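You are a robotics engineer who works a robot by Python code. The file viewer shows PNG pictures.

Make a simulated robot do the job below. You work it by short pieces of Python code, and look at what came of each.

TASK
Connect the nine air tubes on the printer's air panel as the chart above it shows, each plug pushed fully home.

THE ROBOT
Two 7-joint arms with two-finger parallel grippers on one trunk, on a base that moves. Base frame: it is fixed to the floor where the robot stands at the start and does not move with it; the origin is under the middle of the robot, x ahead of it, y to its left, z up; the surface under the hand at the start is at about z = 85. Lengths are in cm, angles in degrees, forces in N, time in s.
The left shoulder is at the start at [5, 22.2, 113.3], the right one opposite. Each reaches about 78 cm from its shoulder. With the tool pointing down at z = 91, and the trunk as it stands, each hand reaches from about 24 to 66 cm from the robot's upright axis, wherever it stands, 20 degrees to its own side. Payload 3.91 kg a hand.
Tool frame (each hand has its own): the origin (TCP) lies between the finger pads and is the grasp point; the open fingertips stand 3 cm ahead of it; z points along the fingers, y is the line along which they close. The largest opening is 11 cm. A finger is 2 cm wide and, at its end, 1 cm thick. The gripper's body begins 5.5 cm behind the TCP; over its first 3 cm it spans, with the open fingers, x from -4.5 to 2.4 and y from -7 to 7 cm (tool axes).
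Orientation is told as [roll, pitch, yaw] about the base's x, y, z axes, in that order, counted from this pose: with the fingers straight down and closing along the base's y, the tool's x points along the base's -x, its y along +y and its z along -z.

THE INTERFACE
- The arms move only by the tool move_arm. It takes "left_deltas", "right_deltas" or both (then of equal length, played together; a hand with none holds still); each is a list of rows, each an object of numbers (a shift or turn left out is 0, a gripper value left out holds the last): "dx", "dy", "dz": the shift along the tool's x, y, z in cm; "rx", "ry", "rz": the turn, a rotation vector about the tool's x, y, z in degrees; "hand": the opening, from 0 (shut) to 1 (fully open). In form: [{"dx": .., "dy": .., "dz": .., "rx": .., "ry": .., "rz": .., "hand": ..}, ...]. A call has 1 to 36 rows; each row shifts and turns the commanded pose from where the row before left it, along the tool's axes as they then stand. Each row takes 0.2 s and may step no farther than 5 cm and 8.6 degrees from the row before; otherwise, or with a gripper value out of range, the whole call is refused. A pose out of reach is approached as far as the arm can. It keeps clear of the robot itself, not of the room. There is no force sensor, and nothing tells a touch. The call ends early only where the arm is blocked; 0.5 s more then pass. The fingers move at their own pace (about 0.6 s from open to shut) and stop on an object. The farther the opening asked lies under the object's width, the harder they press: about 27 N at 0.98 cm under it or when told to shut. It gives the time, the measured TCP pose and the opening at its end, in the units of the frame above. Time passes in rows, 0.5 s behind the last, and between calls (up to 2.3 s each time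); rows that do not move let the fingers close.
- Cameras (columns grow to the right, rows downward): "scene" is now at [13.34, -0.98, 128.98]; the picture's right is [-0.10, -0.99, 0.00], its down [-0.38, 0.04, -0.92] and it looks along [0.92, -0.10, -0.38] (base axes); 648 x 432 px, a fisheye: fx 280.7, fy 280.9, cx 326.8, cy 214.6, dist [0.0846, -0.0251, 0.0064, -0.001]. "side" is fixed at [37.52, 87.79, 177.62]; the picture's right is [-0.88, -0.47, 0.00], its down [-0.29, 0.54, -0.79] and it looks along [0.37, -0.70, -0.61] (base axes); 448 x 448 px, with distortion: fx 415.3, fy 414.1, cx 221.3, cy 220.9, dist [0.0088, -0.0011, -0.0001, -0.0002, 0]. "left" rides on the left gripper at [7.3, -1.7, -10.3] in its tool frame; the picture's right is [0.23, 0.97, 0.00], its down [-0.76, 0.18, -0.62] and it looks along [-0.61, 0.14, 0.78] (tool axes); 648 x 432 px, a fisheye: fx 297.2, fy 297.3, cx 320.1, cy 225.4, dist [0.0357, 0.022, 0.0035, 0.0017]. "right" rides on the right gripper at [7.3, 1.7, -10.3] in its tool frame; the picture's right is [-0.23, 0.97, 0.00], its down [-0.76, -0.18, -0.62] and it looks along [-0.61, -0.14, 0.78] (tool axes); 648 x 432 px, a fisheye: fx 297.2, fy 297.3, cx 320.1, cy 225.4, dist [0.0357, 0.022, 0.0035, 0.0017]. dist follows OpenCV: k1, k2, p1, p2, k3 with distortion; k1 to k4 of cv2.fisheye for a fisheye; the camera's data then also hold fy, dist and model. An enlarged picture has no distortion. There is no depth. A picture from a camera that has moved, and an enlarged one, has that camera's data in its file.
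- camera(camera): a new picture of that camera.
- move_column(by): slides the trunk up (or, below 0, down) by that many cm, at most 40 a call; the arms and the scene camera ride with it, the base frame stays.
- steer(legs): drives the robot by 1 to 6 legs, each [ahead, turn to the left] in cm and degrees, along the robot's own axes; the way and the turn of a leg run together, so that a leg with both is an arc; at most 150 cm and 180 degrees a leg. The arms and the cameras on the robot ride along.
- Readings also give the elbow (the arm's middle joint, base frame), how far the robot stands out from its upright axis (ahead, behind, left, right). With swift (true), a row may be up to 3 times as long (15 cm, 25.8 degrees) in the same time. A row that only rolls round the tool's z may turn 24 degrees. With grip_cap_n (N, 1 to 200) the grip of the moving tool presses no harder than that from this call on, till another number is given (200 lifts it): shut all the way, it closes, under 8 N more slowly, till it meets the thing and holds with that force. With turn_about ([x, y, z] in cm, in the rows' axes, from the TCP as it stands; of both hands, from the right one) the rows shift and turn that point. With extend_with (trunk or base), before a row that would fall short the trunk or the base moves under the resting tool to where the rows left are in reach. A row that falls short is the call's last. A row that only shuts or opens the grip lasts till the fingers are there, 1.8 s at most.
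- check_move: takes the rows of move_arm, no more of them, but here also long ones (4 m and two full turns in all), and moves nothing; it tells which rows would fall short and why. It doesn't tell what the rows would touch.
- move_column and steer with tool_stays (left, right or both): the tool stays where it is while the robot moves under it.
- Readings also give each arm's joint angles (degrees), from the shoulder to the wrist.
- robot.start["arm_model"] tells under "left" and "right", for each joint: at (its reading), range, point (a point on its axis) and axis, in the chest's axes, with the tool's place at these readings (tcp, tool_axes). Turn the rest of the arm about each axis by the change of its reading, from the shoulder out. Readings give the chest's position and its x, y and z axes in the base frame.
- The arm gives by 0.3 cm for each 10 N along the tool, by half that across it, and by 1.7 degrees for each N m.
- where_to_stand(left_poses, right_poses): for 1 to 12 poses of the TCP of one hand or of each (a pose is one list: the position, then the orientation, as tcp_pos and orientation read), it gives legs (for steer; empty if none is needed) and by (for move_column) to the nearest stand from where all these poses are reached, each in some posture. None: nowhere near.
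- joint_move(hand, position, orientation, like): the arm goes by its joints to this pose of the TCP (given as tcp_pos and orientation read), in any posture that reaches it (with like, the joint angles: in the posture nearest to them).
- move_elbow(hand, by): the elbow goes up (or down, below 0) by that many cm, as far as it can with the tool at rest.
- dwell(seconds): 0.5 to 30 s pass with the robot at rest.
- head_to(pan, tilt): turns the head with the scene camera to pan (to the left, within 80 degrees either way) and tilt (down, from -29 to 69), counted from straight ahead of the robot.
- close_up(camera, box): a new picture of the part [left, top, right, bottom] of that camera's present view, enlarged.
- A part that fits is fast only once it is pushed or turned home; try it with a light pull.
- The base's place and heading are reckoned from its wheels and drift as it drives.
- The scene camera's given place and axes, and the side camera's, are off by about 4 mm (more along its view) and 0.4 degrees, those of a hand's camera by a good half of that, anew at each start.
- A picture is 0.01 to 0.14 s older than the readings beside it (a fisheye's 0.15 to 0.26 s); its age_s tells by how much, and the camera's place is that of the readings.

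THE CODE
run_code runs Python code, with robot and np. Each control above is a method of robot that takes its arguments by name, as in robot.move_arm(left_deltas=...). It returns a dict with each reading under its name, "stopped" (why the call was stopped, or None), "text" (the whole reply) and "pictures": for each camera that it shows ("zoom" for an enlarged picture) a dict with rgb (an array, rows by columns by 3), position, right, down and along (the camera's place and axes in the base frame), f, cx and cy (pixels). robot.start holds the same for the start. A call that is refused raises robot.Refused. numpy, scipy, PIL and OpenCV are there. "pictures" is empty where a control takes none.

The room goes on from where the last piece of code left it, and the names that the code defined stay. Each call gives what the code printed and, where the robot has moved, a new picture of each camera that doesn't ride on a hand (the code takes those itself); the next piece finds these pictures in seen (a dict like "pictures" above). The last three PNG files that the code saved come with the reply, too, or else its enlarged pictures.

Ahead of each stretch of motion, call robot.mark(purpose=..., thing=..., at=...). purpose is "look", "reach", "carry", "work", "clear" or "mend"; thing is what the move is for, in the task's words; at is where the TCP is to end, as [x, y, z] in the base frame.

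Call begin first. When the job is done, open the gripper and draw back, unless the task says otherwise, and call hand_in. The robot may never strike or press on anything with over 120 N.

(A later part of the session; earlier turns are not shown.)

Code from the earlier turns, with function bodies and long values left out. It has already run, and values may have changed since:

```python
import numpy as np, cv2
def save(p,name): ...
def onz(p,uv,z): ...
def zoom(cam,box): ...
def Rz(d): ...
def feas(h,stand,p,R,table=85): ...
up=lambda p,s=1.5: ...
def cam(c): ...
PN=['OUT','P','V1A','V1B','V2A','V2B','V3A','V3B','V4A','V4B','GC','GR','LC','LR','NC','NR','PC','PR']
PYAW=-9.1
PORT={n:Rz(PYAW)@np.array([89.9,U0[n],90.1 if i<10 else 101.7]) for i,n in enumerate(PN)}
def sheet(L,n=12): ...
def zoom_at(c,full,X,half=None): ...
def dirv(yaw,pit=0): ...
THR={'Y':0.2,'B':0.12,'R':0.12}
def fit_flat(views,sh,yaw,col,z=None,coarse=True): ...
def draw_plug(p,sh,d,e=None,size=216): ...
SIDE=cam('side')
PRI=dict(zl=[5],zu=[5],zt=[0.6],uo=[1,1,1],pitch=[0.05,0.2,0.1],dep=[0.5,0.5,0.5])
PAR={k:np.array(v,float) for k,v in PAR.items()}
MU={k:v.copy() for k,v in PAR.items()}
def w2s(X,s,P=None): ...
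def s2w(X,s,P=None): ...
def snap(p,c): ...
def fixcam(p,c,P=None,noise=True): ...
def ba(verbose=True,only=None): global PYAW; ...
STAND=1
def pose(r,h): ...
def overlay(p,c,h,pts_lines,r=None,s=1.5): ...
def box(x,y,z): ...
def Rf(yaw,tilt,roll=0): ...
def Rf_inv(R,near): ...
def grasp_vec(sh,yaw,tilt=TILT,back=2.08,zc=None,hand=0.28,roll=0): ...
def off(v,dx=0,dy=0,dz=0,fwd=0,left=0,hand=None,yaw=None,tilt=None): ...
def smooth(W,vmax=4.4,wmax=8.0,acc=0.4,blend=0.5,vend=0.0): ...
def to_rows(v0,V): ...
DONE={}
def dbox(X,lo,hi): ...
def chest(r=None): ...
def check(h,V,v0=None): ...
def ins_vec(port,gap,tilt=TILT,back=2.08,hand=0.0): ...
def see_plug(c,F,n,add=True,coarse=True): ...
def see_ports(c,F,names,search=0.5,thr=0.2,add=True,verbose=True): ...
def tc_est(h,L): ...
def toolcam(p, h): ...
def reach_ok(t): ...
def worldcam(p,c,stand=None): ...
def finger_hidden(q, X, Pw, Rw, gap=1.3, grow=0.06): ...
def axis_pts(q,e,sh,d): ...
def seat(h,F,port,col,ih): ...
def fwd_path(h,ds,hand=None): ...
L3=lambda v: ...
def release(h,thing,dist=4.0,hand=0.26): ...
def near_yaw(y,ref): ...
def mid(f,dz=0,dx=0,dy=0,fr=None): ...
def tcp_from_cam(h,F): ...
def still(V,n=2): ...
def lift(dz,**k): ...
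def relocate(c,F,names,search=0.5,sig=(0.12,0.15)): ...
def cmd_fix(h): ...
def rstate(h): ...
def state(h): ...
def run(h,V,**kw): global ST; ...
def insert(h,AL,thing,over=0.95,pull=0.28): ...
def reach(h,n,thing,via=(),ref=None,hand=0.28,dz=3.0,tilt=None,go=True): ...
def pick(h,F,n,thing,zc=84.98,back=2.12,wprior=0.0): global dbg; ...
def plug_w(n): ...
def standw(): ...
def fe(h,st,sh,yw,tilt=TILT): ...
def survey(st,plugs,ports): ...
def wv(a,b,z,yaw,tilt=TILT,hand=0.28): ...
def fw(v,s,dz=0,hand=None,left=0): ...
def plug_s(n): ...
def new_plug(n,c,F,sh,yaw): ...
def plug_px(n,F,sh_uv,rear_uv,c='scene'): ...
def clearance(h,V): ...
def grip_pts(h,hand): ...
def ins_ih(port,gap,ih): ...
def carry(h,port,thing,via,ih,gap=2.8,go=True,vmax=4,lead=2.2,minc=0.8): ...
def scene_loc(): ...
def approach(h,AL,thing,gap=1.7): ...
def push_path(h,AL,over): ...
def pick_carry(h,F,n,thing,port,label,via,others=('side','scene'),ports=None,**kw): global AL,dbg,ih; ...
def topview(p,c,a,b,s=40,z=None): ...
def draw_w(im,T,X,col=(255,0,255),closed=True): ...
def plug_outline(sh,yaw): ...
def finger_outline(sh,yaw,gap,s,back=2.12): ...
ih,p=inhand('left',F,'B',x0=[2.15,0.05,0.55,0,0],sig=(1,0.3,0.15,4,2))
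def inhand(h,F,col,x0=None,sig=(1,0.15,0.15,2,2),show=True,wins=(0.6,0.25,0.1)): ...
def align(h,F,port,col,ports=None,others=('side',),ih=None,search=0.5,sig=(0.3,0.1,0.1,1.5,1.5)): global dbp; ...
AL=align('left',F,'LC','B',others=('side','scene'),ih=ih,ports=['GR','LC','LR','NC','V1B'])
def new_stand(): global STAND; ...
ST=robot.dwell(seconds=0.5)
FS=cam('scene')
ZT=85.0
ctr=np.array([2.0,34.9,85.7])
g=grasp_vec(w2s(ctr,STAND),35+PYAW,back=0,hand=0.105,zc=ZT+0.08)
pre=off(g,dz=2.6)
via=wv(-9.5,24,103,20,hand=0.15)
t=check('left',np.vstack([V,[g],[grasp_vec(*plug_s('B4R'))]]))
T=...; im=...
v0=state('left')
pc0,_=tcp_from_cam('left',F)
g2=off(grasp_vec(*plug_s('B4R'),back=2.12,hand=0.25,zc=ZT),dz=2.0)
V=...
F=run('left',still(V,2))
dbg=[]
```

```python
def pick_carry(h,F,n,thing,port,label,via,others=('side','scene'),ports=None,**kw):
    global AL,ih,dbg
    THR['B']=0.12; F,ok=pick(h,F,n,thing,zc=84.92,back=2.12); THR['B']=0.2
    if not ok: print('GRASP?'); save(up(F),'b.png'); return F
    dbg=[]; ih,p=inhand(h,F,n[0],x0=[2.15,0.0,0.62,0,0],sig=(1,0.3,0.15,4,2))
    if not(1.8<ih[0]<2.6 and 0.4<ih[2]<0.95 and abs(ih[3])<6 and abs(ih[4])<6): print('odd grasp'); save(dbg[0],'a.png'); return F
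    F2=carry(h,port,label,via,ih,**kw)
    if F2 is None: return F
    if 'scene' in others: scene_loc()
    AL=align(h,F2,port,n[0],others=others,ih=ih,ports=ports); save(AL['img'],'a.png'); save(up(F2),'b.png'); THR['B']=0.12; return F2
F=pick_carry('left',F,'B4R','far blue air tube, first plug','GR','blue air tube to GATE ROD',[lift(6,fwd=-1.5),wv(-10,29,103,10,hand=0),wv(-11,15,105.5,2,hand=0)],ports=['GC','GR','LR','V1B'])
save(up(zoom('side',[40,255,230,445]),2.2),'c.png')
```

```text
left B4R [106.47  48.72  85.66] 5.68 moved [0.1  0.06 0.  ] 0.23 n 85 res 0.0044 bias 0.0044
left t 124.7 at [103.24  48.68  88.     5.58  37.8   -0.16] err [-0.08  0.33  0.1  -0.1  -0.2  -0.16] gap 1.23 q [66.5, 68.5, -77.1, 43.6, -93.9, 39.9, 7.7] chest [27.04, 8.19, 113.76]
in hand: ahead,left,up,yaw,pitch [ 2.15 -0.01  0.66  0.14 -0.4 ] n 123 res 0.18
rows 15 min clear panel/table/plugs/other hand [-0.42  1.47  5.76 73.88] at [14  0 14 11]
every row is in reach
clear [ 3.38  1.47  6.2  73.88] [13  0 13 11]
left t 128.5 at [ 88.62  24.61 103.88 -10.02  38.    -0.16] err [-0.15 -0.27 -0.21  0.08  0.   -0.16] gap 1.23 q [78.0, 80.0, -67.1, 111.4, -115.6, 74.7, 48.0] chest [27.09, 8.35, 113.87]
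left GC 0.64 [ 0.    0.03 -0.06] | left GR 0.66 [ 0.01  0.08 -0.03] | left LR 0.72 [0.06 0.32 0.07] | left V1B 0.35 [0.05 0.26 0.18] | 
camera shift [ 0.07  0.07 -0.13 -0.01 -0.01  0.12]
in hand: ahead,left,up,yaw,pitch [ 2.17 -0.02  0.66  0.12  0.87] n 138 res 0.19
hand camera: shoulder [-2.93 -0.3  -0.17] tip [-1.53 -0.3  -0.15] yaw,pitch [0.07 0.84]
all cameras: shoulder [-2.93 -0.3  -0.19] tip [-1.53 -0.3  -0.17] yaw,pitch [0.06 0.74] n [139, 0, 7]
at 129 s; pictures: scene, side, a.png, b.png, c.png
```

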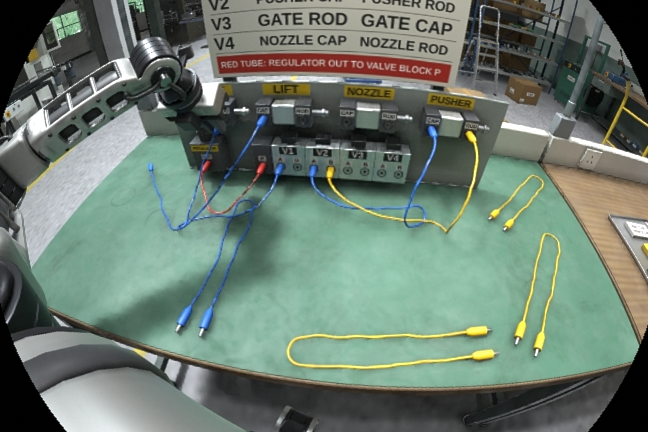

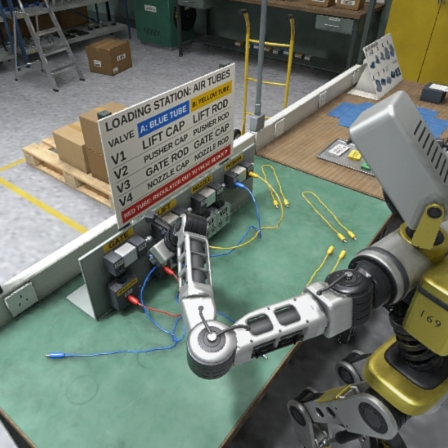

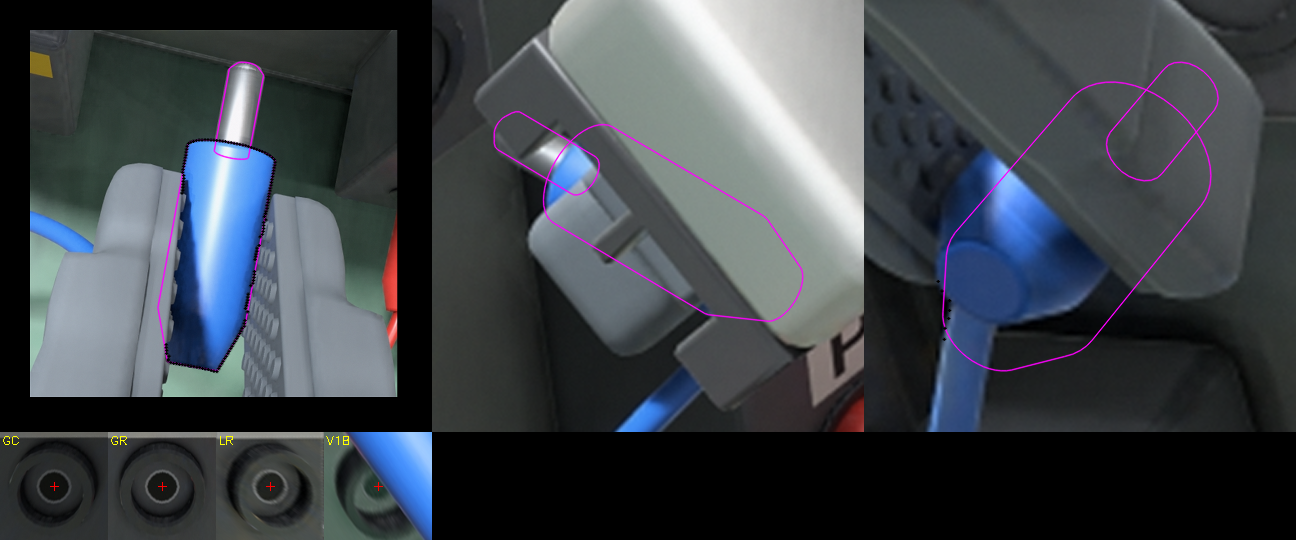

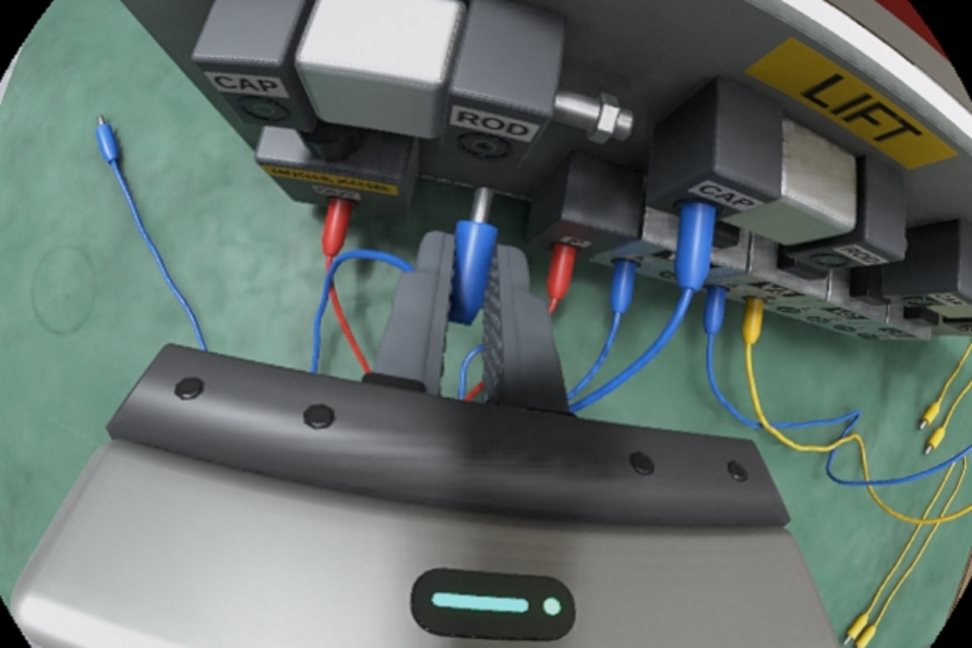

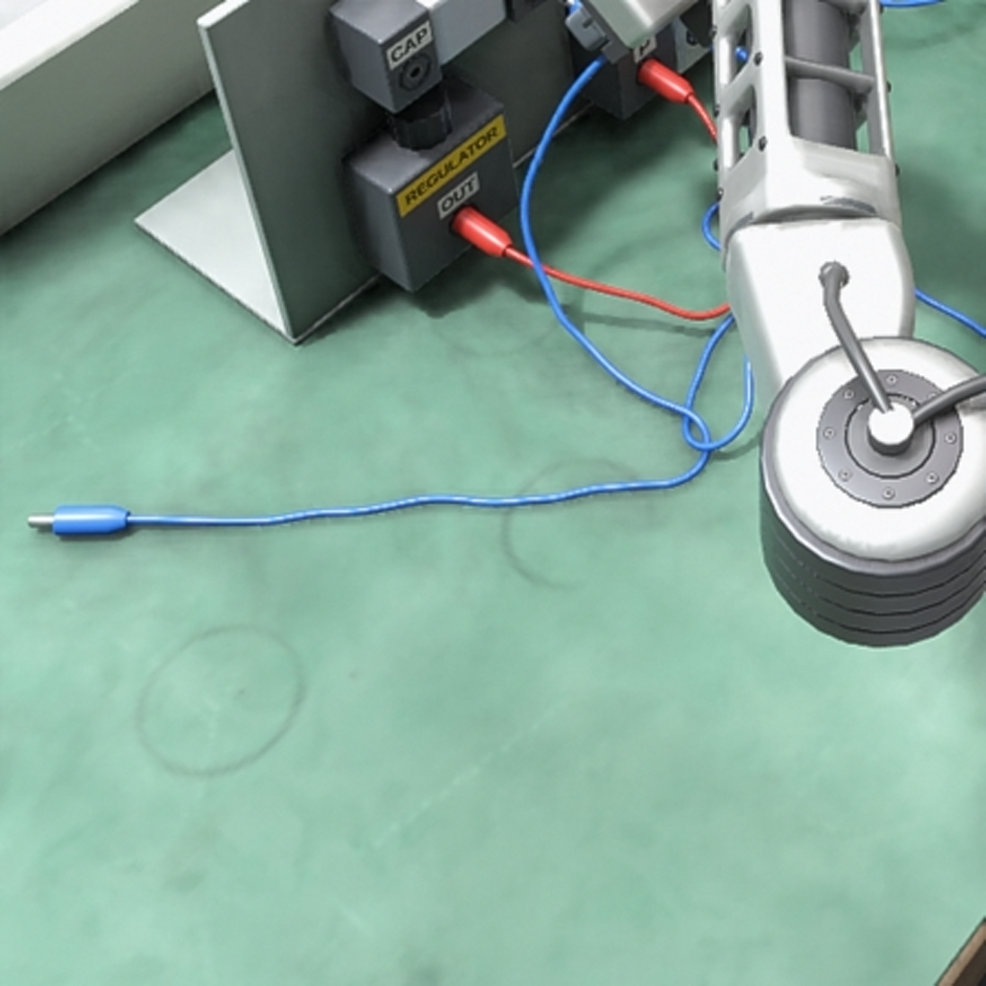

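```python
def scene_loc(search=0.9):
    FS=cam('scene')
    ob=see_ports('scene',FS,[n for n in PN if n not in DONE],search=search,thr=0.58,verbose=False); k=snap(FS,'scene')
    if ob:
        PAR[k]=np.zeros(6);MU[k]=np.zeros(6);PRI[k]=[0.15]*3+[0.3]*3; ba(0,only=lambda kk:kk==k); print('scene on',len(ob),'ports, shift',PAR[k])
    return FS
AL['x']=AL['x0'].copy()
FS=scene_loc(); print(FS['position'],FS['along']*100,ST['chest axes'],ST['head pan, tilt'])
F=approach('left',AL,'blue air tube plug into GATE ROD')
FS=scene_loc(); print(FS['position'],FS['along']*100,ST['chest axes'],ST['head pan, tilt'])
THR['B']=0.2; AL=align('left',F,'GR','B',others=('side','scene'),ih=AL['ih'],ports=['GC','GR','LR']); save(AL['img'],'a.png')
```

```text
scene on 8 ports, shift [ 0.    0.1   0.19 -0.25 -0.04 -0.04]
[ 38.94   5.98 126.23] [ 71.82  -4.47 -69.44] [[0.9016, -0.4325, 0.0003], [0.4325, 0.9016, -0.0001], [-0.0002, 0.0002, 1.0]] [22.1, 44.0]
left t 129.6 at [ 89.88  24.59 103.93 -10.02  38.1   -0.16] err [-0.   -0.1  -0.11 -0.    0.1   0.  ] gap 1.23 q [75.7, 78.2, -63.6, 108.3, -115.7, 75.4, 45.7] chest [27.17, 8.19, 113.67]
scene on 8 ports, shift [-0.02  0.01 -0.01 -0.03 -0.03 -0.03]
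[ 38.95   5.99 125.97] [ 71.8   -4.48 -69.45] [[0.9016, -0.4325, 0.0], [0.4325, 0.9016, 0.0], [0.0, 0.0, 1.0]] [22.1, 44.0]
left GC 0.62 [-0.04 -0.22  0.3 ] | left GR 0.63 [-0.01 -0.04  0.28] | left LR 0.66 [0.05 0.26 0.25] | 
camera shift [-0.07  0.09 -0.04 -0.03 -0.02 -0.05]
in hand: ahead,left,up,yaw,pitch [ 2.17 -0.02  0.65  0.06  0.9 ] n 138 res 0.19
hand camera: shoulder [-1.73  0.02 -0.08] tip [-0.33  0.02 -0.06] yaw,pitch [0.05 0.82]
all cameras: shoulder [-1.73  0.02 -0.07] tip [-0.33  0.02 -0.06] yaw,pitch [-0.    0.38] n [143, 0, 31]
at 130 s; pictures: scene, side, a.png
```

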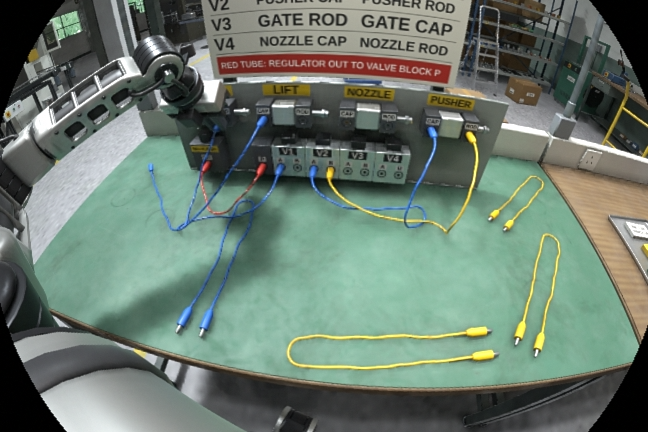

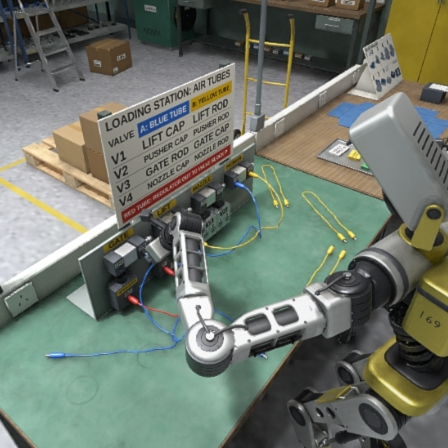

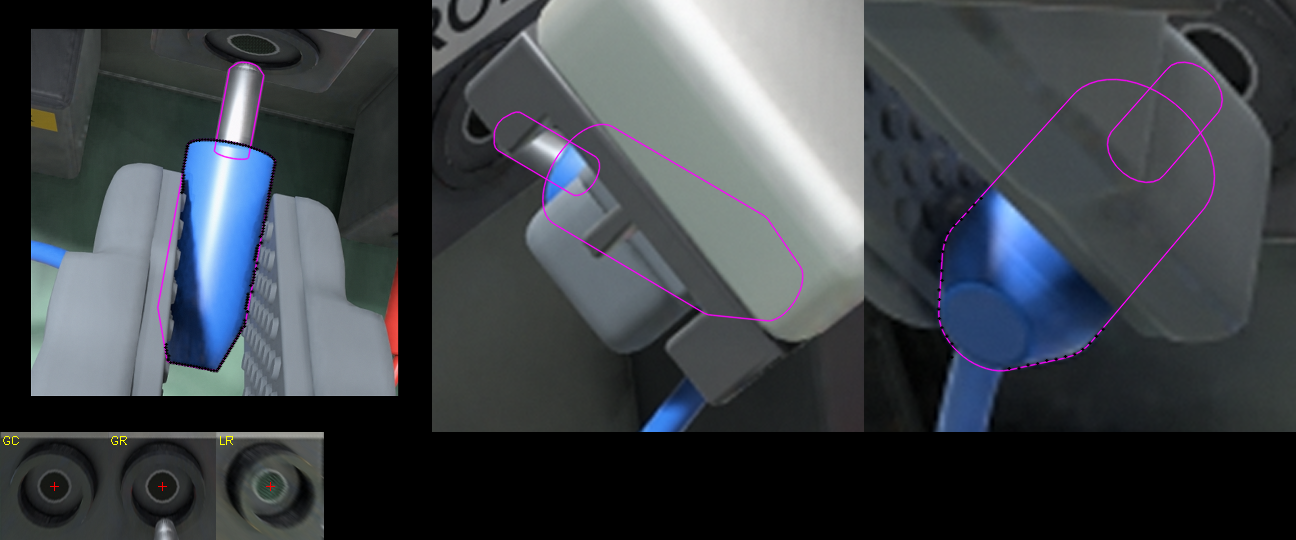

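```python
F,Zs=insert('left',AL,'blue air tube plug into GATE ROD',over=0.9); DONE['GR']='B'
THR['B']=0.12; dbg=[]
q=worldcam(zoom('side',[35,325,85,375]),'side'); X=onz(worldcam(SIDE,'side'),[(50.5,355),(64.5,355)],85.66); d=X[0]-X[1]
o=fit_flat([q],X[0],np.degrees(np.arctan2(d[1],d[0])),'B'); print(o['sh'],o['yaw'],o['res']); PAR['p_B4L']=np.r_[o['sh'][:2],o['yaw']]
save(np.hstack([Zs['rgb'],draw_plug(q,o['sh'],dirv(o['yaw']),None,648)]),'a.png'); save(up(zoom('scene',[140,130,280,270]),1.5),'b.png')
```

```text
left t 131.9 at [ 91.63  24.38 104.11  -9.92  37.8   -0.16] err [ 0.28  0.02 -0.01  0.15 -0.34 -0.16] gap 1.23 q [76.0, 75.3, -63.1, 103.9, -116.1, 75.7, 43.6] chest [27.12, 8.24, 113.56]
hand is -0.01 cm from home pose (command -0.28 )
[ 4.52 41.61 85.66] 38.4692481393863 0.0037925348281451264
at 132 s; pictures: scene, side, a.png, b.png
```

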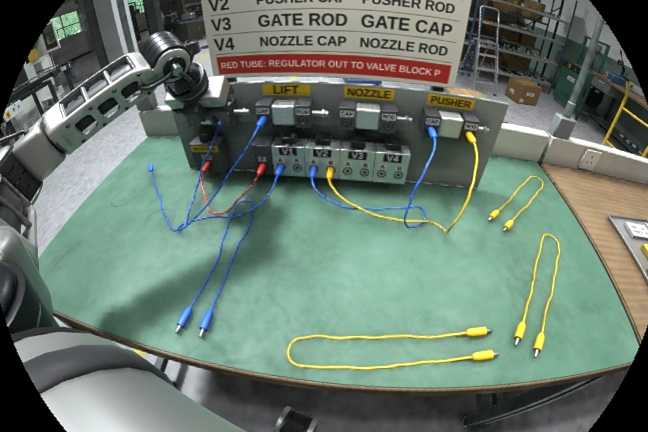

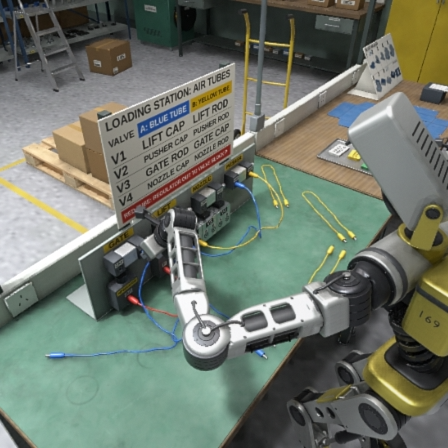

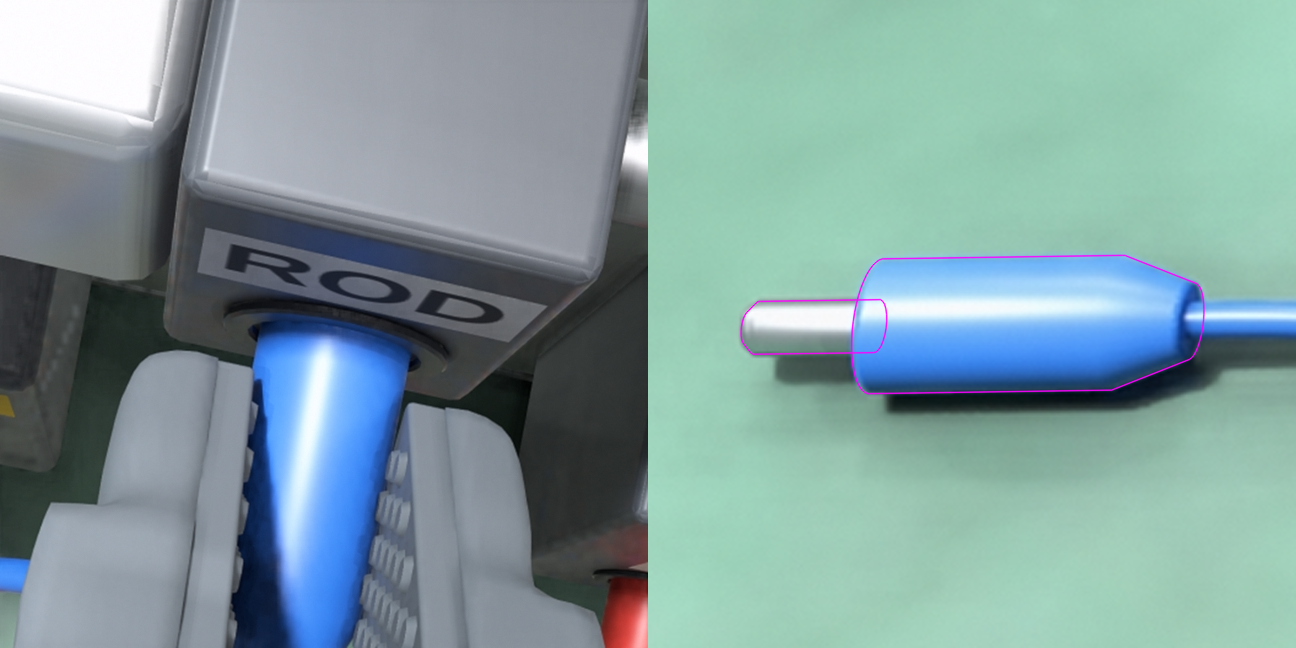

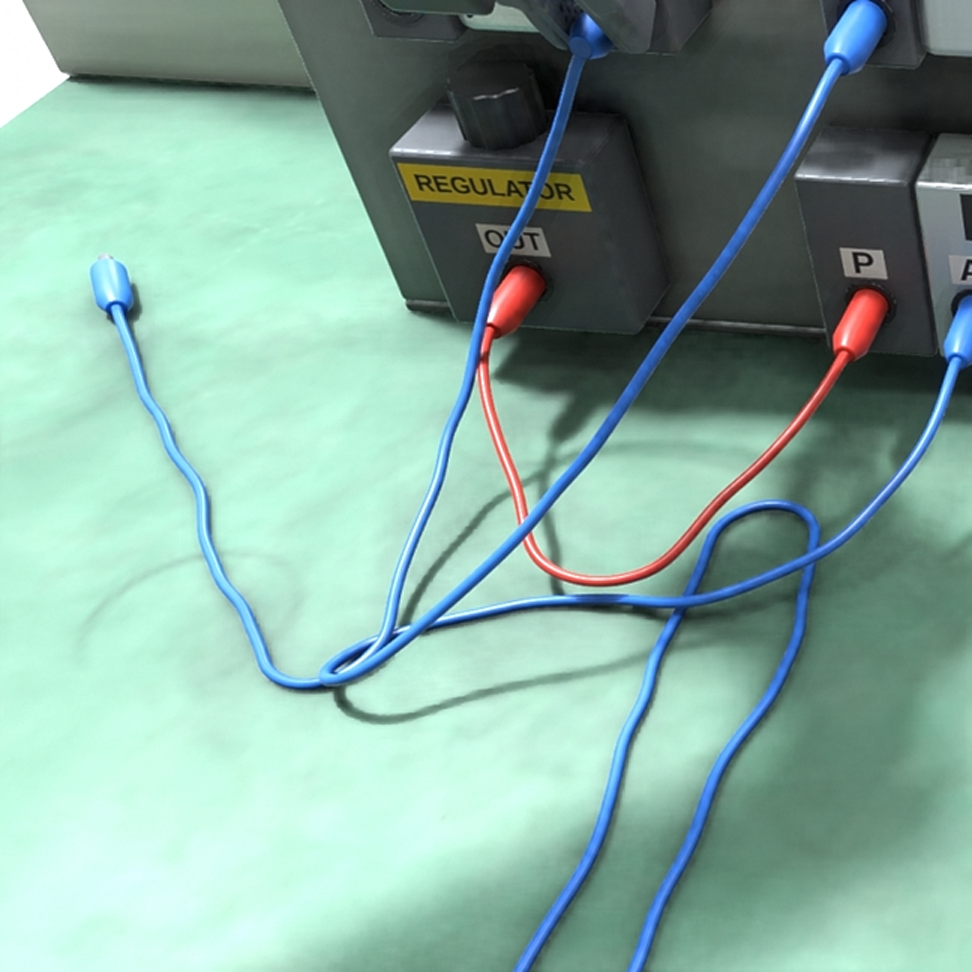

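```python
F=release('left','blue air tube plug in GATE ROD',dist=5); Zr=zoom_at('left',fixcam(F,'left'),[PORT['GR']])
F=reach('left','B4L','far blue air tube, second plug',via=[wv(-9,29,104,25)],dz=2.6)
if F is not None:
    dbg=[]; o=see_plug('left',F,'B4L',add=False); save(np.hstack([Zr['rgb'],cv2.resize(dbg[0],(648,648))]),'a.png')
    g=grasp_vec(*plug_s('B4L'),hand=0); pre=ins_ih('V3A',2.8,np.array([2.15,0,0.65,0,0]))
    VIA=[lift(6,fwd=-1),wv(-17,36,103,10,30,0),wv(-27,14,104,-20,25,0),wv(-23,-10,101,-15,33,0),wv(-12,-15,96,0,38,0)]
    V=smooth([g]+[w(g,pre) if callable(w) else w for w in VIA]+[pre],vmax=4); check('left',np.vstack([[g],V]))
    print([int(feas('left',standw(),s2w(v[:3],STAND),Rz(-PYAW)@Rf(*v[3:6]))[0]) for v in V])
```

```text
left t 133.5 at [ 88.66  24.95 108.42  -9.9   37.9   -0.  ] err [ 0.02  0.11  0.05  0.17 -0.24 -0.01] gap 2.84 q [80.0, 77.5, -59.4, 109.1, -112.1, 83.4, 44.2] chest [27.09, 8.22, 113.64]
rows 12 min clear panel/table/plugs/other hand [ 3.78 -0.03  3.15 75.82] at [ 0 11  0  0]
every row is in reach
left t 136.4 at [101.61  51.49  90.49  28.14  37.7   -0.08] err [-0.    0.2  -0.06 -0.36 -0.3  -0.08] gap 3.02 q [72.5, 71.7, -80.7, 51.4, -115.2, 50.7, 44.1] chest [27.03, 8.23, 113.26]
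left B4L [104.35  52.89  85.66] 28.57 moved [-0.02  0.1   0.  ] 0.07 n 86 res 0.0061 bias -0.0061
rows 26 min clear panel/table/plugs/other hand [ 3.37 -0.03  1.4  48.46] at [25  0 25 22]
left hand would fall short: row 16, 17, 18 (row 16: joint 4 at its end (1 is at the shoulder); short by 2.8 cm and 1.0 degrees; another posture of the arm reaches the last pose; with extend_with the robot looks for a place from which the rows are in reach)
[34, 45, 49, 54, 49, 43, 37, 34, 28, 21, 15, 9, 4, 0, -99, -99, -99, 0, 4, 11, 19, 28, 36, 39, 41]
at 136 s; pictures: scene, side, a.png
```

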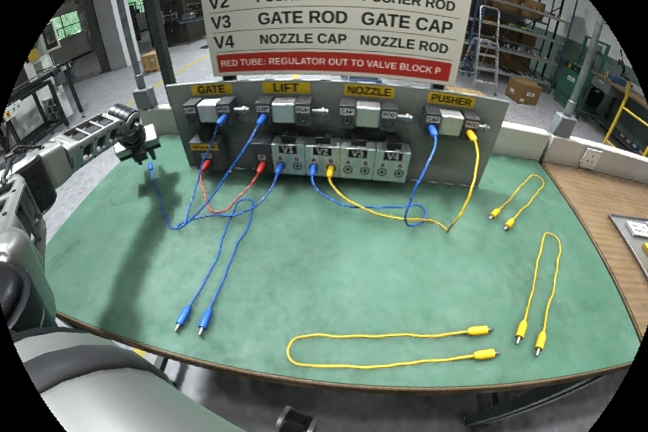

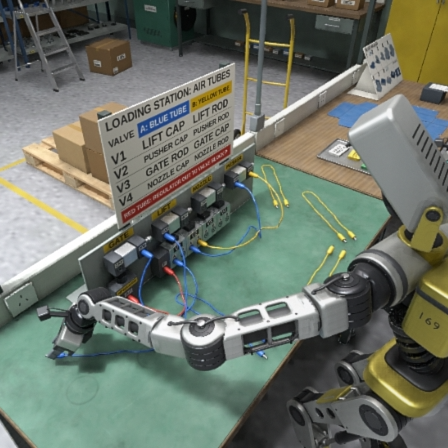

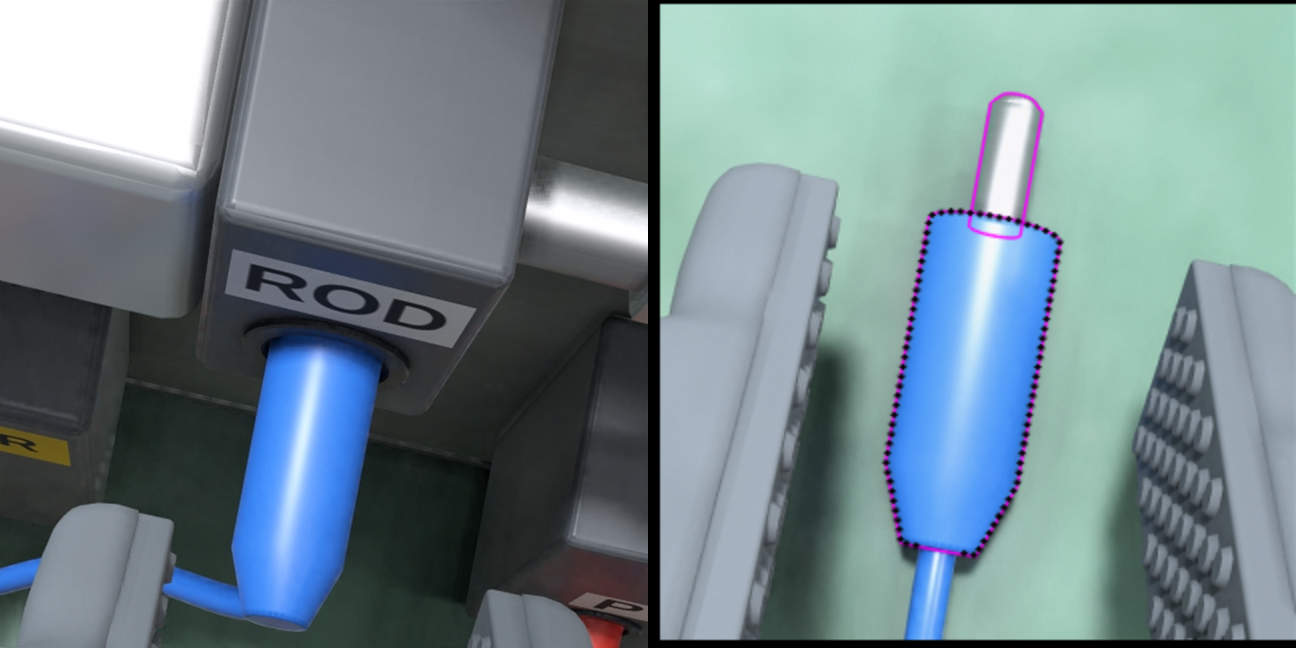

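```python
VIA=[lift(6,fwd=-1),wv(-17,35,102,10,28,0),wv(-25,17,102,-25,20,0),wv(-18.5,-6,101,-15,24,0),wv(-12,-15,97,0,38,0)]
V=smooth([g]+[w(g,pre) if callable(w) else w for w in VIA]+[pre],vmax=4); t=check('left',np.vstack([[g],V]))
m=[int(feas('left',standw(),s2w(v[:3],STAND),Rz(-PYAW)@Rf(*v[3:6]))[0]) for v in V]; print(m)
if reach_ok(t):
    F=pick_carry('left',F,'B4L','far blue air tube, second plug','V3A','blue air tube to V3 A',VIA,vmax=3.6)
    save(up(zoom('scene',[160,100,380,300]),1.6),'c.png')
```

```text
rows 25 min clear panel/table/plugs/other hand [ 3.37 -0.03  1.4  49.26] at [24  0 24 22]
every row is in reach
[34, 44, 49, 54, 49, 43, 38, 35, 30, 24, 18, 14, 10, 8, 7, 8, 10, 14, 18, 22, 29, 37, 39, 41]
left B4L [104.35  52.89  85.66] 28.53 moved [-0.02  0.1   0.  ] 0.03 n 86 res 0.0058 bias -0.0057
left t 137.9 at [101.54  51.35  87.99  28.8   37.8   -0.  ] err [-0.05  0.05  0.09  0.27 -0.2  -0.  ] gap 1.24 q [69.4, 70.0, -81.2, 49.3, -115.1, 47.5, 45.9] chest [27.03, 8.23, 113.26]
in hand: ahead,left,up,yaw,pitch [ 2.12 -0.02  0.59  0.29 -0.35] n 122 res 0.3
rows 28 min clear panel/table/plugs/other hand [-0.46  1.31  0.95 48.77] at [27  0 27 23]
every row is in reach
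clear [ 3.34  1.31  1.38 48.77] [26  0 26 23]
left t 143.8 at [ 84.16  -1.54  92.4  -10.36  38.2   -0.08] err [-0.04 -0.23  0.05 -0.1   0.2  -0.08] gap 1.24 q [72.1, 34.9, -78.5, 99.3, -141.7, 85.0, 78.4] chest [27.16, 8.29, 113.75]
scene on 4 ports, shift [ 0.02  0.05 -0.04 -0.01 -0.06 -0.01]
left V1B 0.41 [-0.06 -0.36  0.43] | left V3A 0.49 [-0.01 -0.05  0.38] | left V3B 0.5 [0.   0.02 0.36] | left V4A 0.44 [0.02 0.09 0.34] | left V4B 0.44 [0.03 0.15 0.32] | 
camera shift [-0.09  0.12  0.01 -0.04 -0.05 -0.12]
in hand: ahead,left,up,yaw,pitch [ 2.13 -0.01  0.58  0.39  0.19] n 131 res 0.19
hand camera: shoulder [-2.84 -0.08  0.01] tip [-1.44 -0.08  0.02] yaw,pitch [-0.03  0.34]
all cameras: shoulder [-2.84 -0.08  0.01] tip [-1.44 -0.08  0.02] yaw,pitch [-0.01  0.51] n [132, 7, 0]
at 144 s; pictures: scene, side, a.png, b.png, c.png
```

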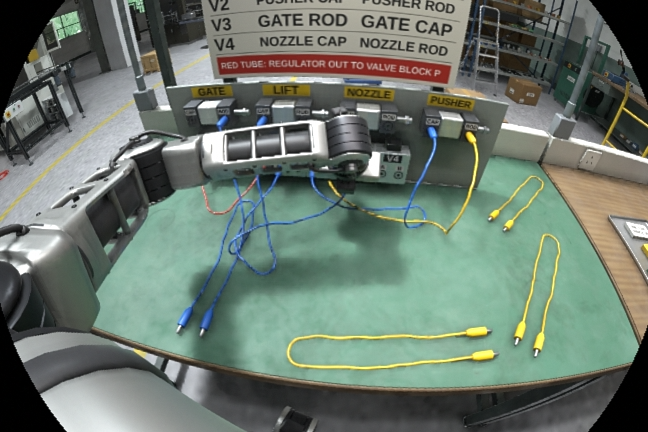

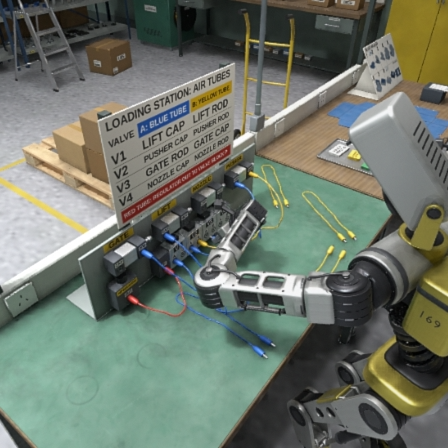

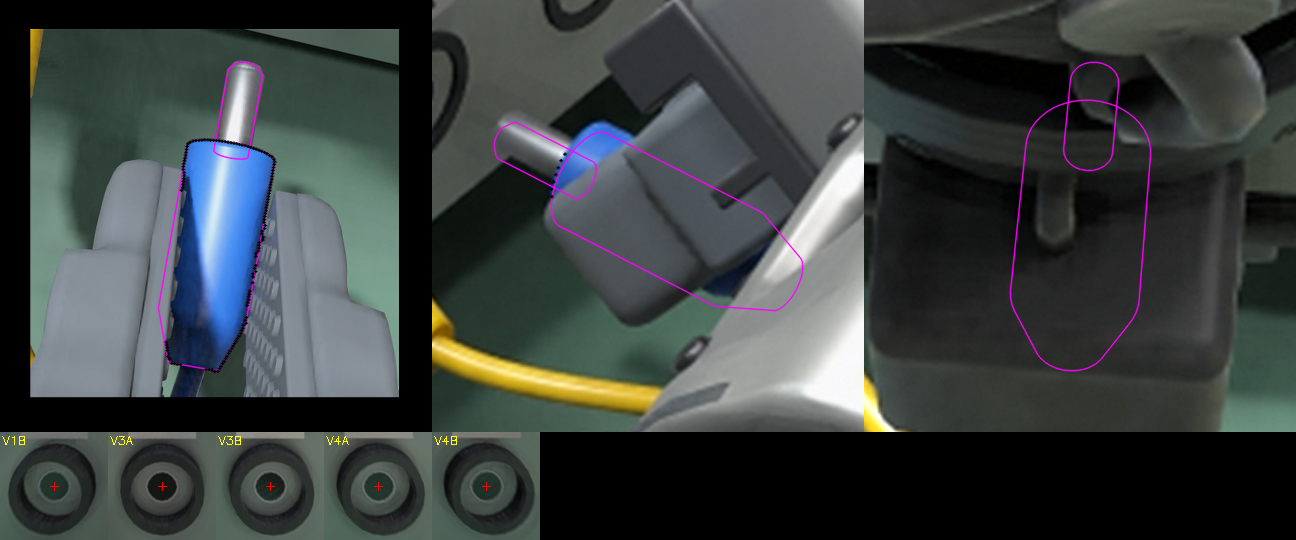

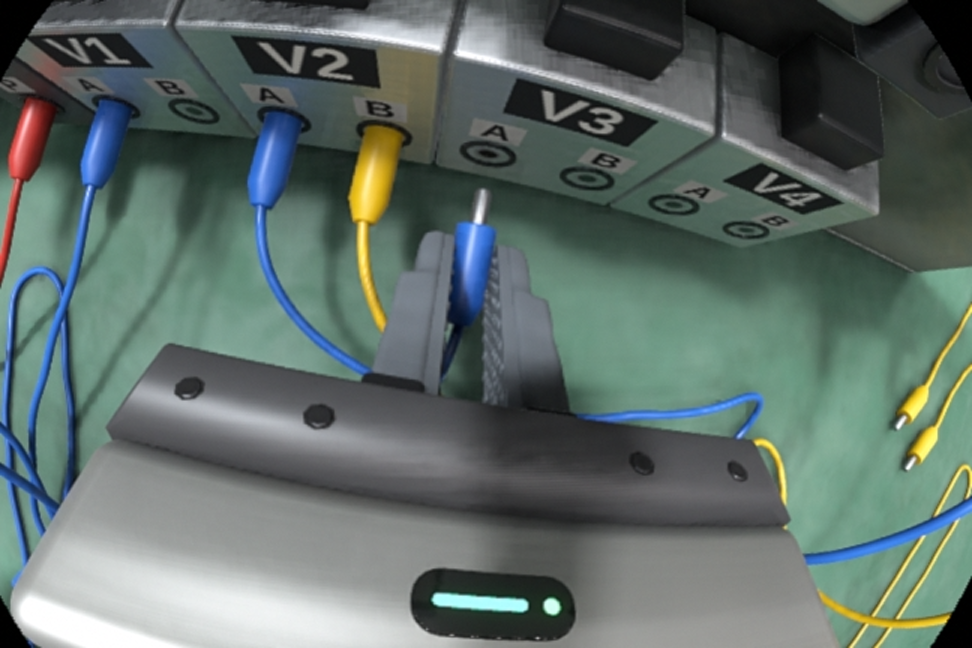

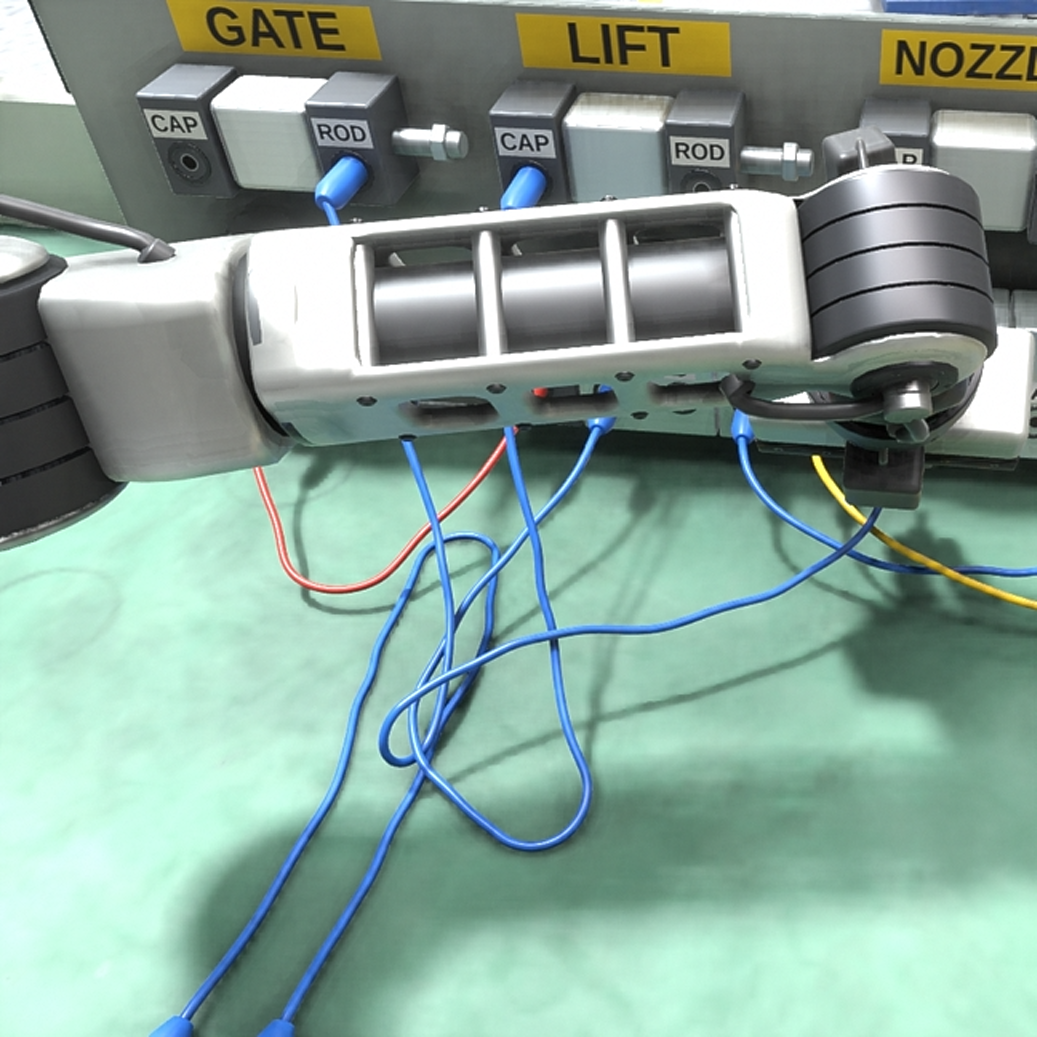

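```python
AL['x']=AL['x0'].copy(); AL['x'][2]+=0.06
F=approach('left',AL,'blue air tube plug into V3 A')
THR['B']=0.2; AL=align('left',F,'V3A','B',others=('side',),ih=AL['ih']); save(AL['img'],'a.png')
see_ports('side',SIDE,['V3A','V3B','V4A','NC','LR','V1B'],add=False)
```

```text
left t 144.9 at [ 85.38  -1.62  92.49 -10.36  38.2   -0.08] err [ 0.06 -0.16  0.18 -0.09  0.17 -0.04] gap 1.24 q [72.3, 34.4, -78.3, 96.6, -141.3, 83.5, 76.8] chest [27.16, 8.29, 113.75]
left V1B 0.41 [-0.06 -0.33  0.35] | left V3A 0.48 [0.   0.02 0.36] | left V3B 0.46 [0.02 0.12 0.35] | left V4A 0.47 [0.04 0.25 0.36] | left V4B 0.49 [0.06 0.36 0.35] | 
camera shift [-0.03  0.15 -0.12 -0.05 -0.02 -0.  ]
in hand: ahead,left,up,yaw,pitch [ 2.13 -0.01  0.59  0.36  0.54] n 131 res 0.21
hand camera: shoulder [-1.7  -0.02  0.06] tip [-0.3  -0.03  0.07] yaw,pitch [-0.09  0.71]
all cameras: shoulder [-1.73 -0.01  0.17] tip [-0.33 -0.02  0.18] yaw,pitch [-0.3  0.4] n [135, 26]
side V3A 0.59 [0.   0.02 0.01] | side V3B 0.46 [0.   0.01 0.09] | side V4A 0.37 [0.   0.01 0.01] | side NC 0.87 [-0.   -0.02 -0.02] | side LR 0.89 [-0.   -0.    0.01] | side V1B 0.79 [-0.   -0.01 -0.02] |
at 145 s; pictures: scene, side, a.png
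```

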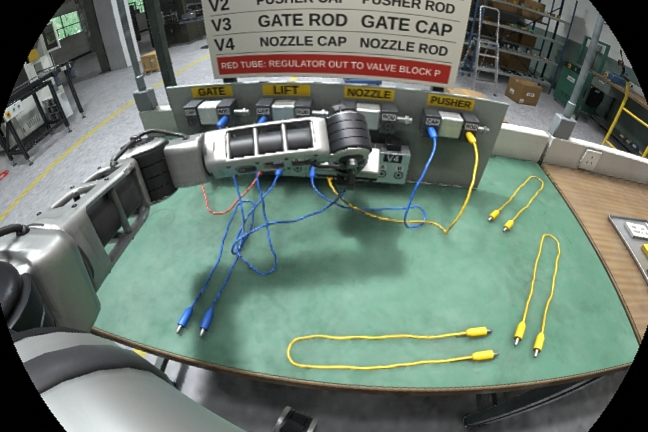

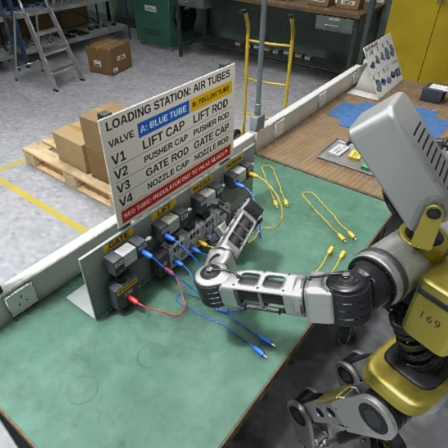

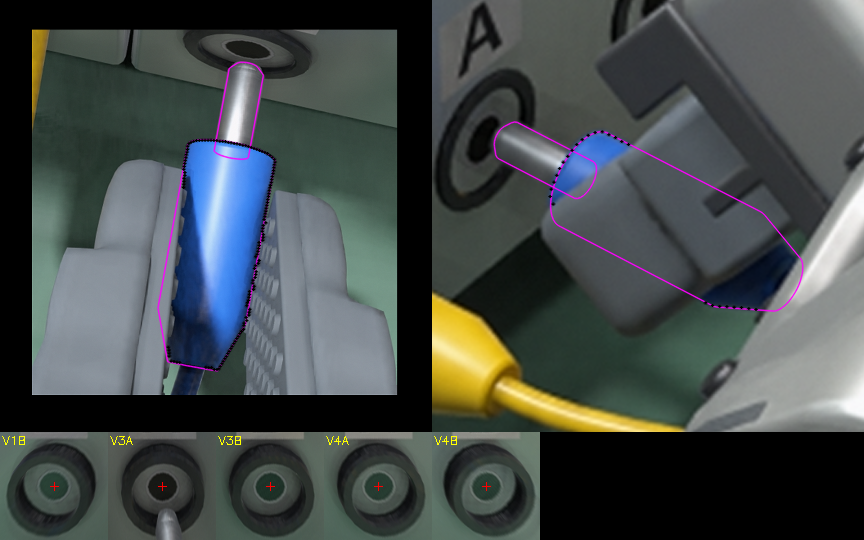

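```python
F,Zs=insert('left',AL,'blue air tube plug into V3 A',over=0.9); DONE['V3A']='B'; THR['B']=0.12
save(Zs,'a.png')
```

```text
left t 147.2 at [ 87.05  -1.81  92.29 -10.52  38.3   -0.16] err [ 0.28 -0.09  0.17 -0.26  0.23 -0.08] gap 1.24 q [72.4, 33.5, -77.9, 92.6, -141.2, 81.2, 74.4] chest [27.21, 8.26, 113.74]
hand is 0.01 cm from home pose (command -0.28 )
at 147 s; pictures: scene, side, a.png
```

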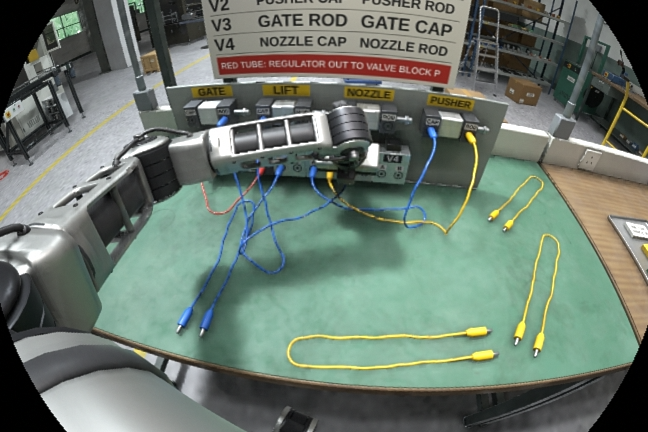

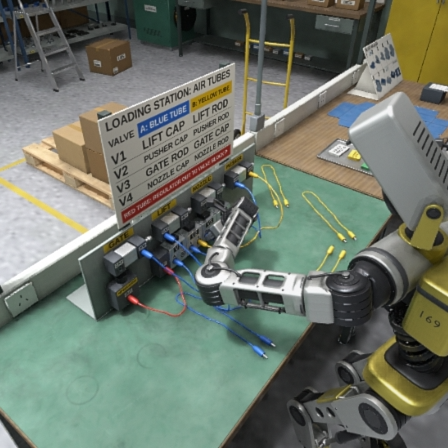

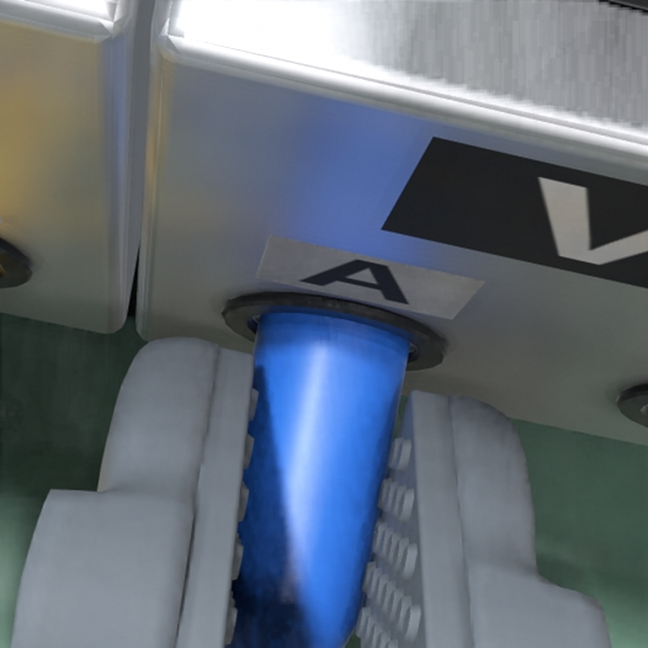

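```python
F=release('left','blue air tube plug in V3 A',dist=5); Zr=zoom_at('left',fixcam(F,'left'),[PORT['V3A']])
F=reach('left','Y4a','front yellow air tube, first plug',via=[mid(0.5,dz=3.5)],dz=2.8,hand=0.27)
if F is not None:
    dbg=[]; o=see_plug('left',F,'Y4a',add=False); save(np.hstack([Zr['rgb'],cv2.resize(dbg[0],(648,648))]),'a.png')
    g=grasp_vec(*plug_s('Y4a'),hand=0); pre=ins_ih('GC',2.8,np.array([2.15,0,0.65,0,0]))
    VIA=[lift(7),wv(-22,-18,104,-65,36,0),wv(-15,12,108,-25,36,0),wv(-11,19.5,106,-3,38,0)]
    V=smooth([g]+[w(g,pre) if callable(w) else w for w in VIA]+[pre],vmax=4); check('left',np.vstack([[g],V]))
    print([int(feas('left',standw(),s2w(v[:3],STAND),Rz(-PYAW)@Rf(*v[3:6]))[0]) for v in V])
```

```text
left t 148.9 at [ 84.3   -1.19  96.6  -10.48  38.     0.16] err [ 0.23  0.04  0.23 -0.21 -0.07  0.23] gap 2.87 q [75.7, 35.0, -75.5, 100.6, -137.4, 89.5, 75.8] chest [27.16, 8.29, 113.75]
rows 14 min clear panel/table/plugs/other hand [ 4.34 -0.03  3.8  27.64] at [ 0 13  0 12]
every row is in reach
left t 152.0 at [ 52.9  -17.84  90.76 -94.94  37.7    0.08] err [ 0.09 -0.35  0.01 -0.03 -0.3   0.08] gap 2.87 q [71.0, 13.6, -88.5, 113.1, -128.0, 62.0, 33.4] chest [27.16, 8.29, 113.77]
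left Y4a [ 52.53 -20.59  85.66] -95.2 moved [-0.01  0.03  0.  ] -0.29 n 86 res 0.0089 bias -0.0089
rows 22 min clear panel/table/plugs/other hand [ 3.37 -0.03  5.63 27.46] at [21  0 21  2]
every row is in reach
[30, 28, 25, 21, 18, 16, 15, 13, 12, 12, 11, 12, 13, 14, 17, 20, 23, 26, 31, 36, 38]
at 152 s; pictures: scene, side, a.png
```

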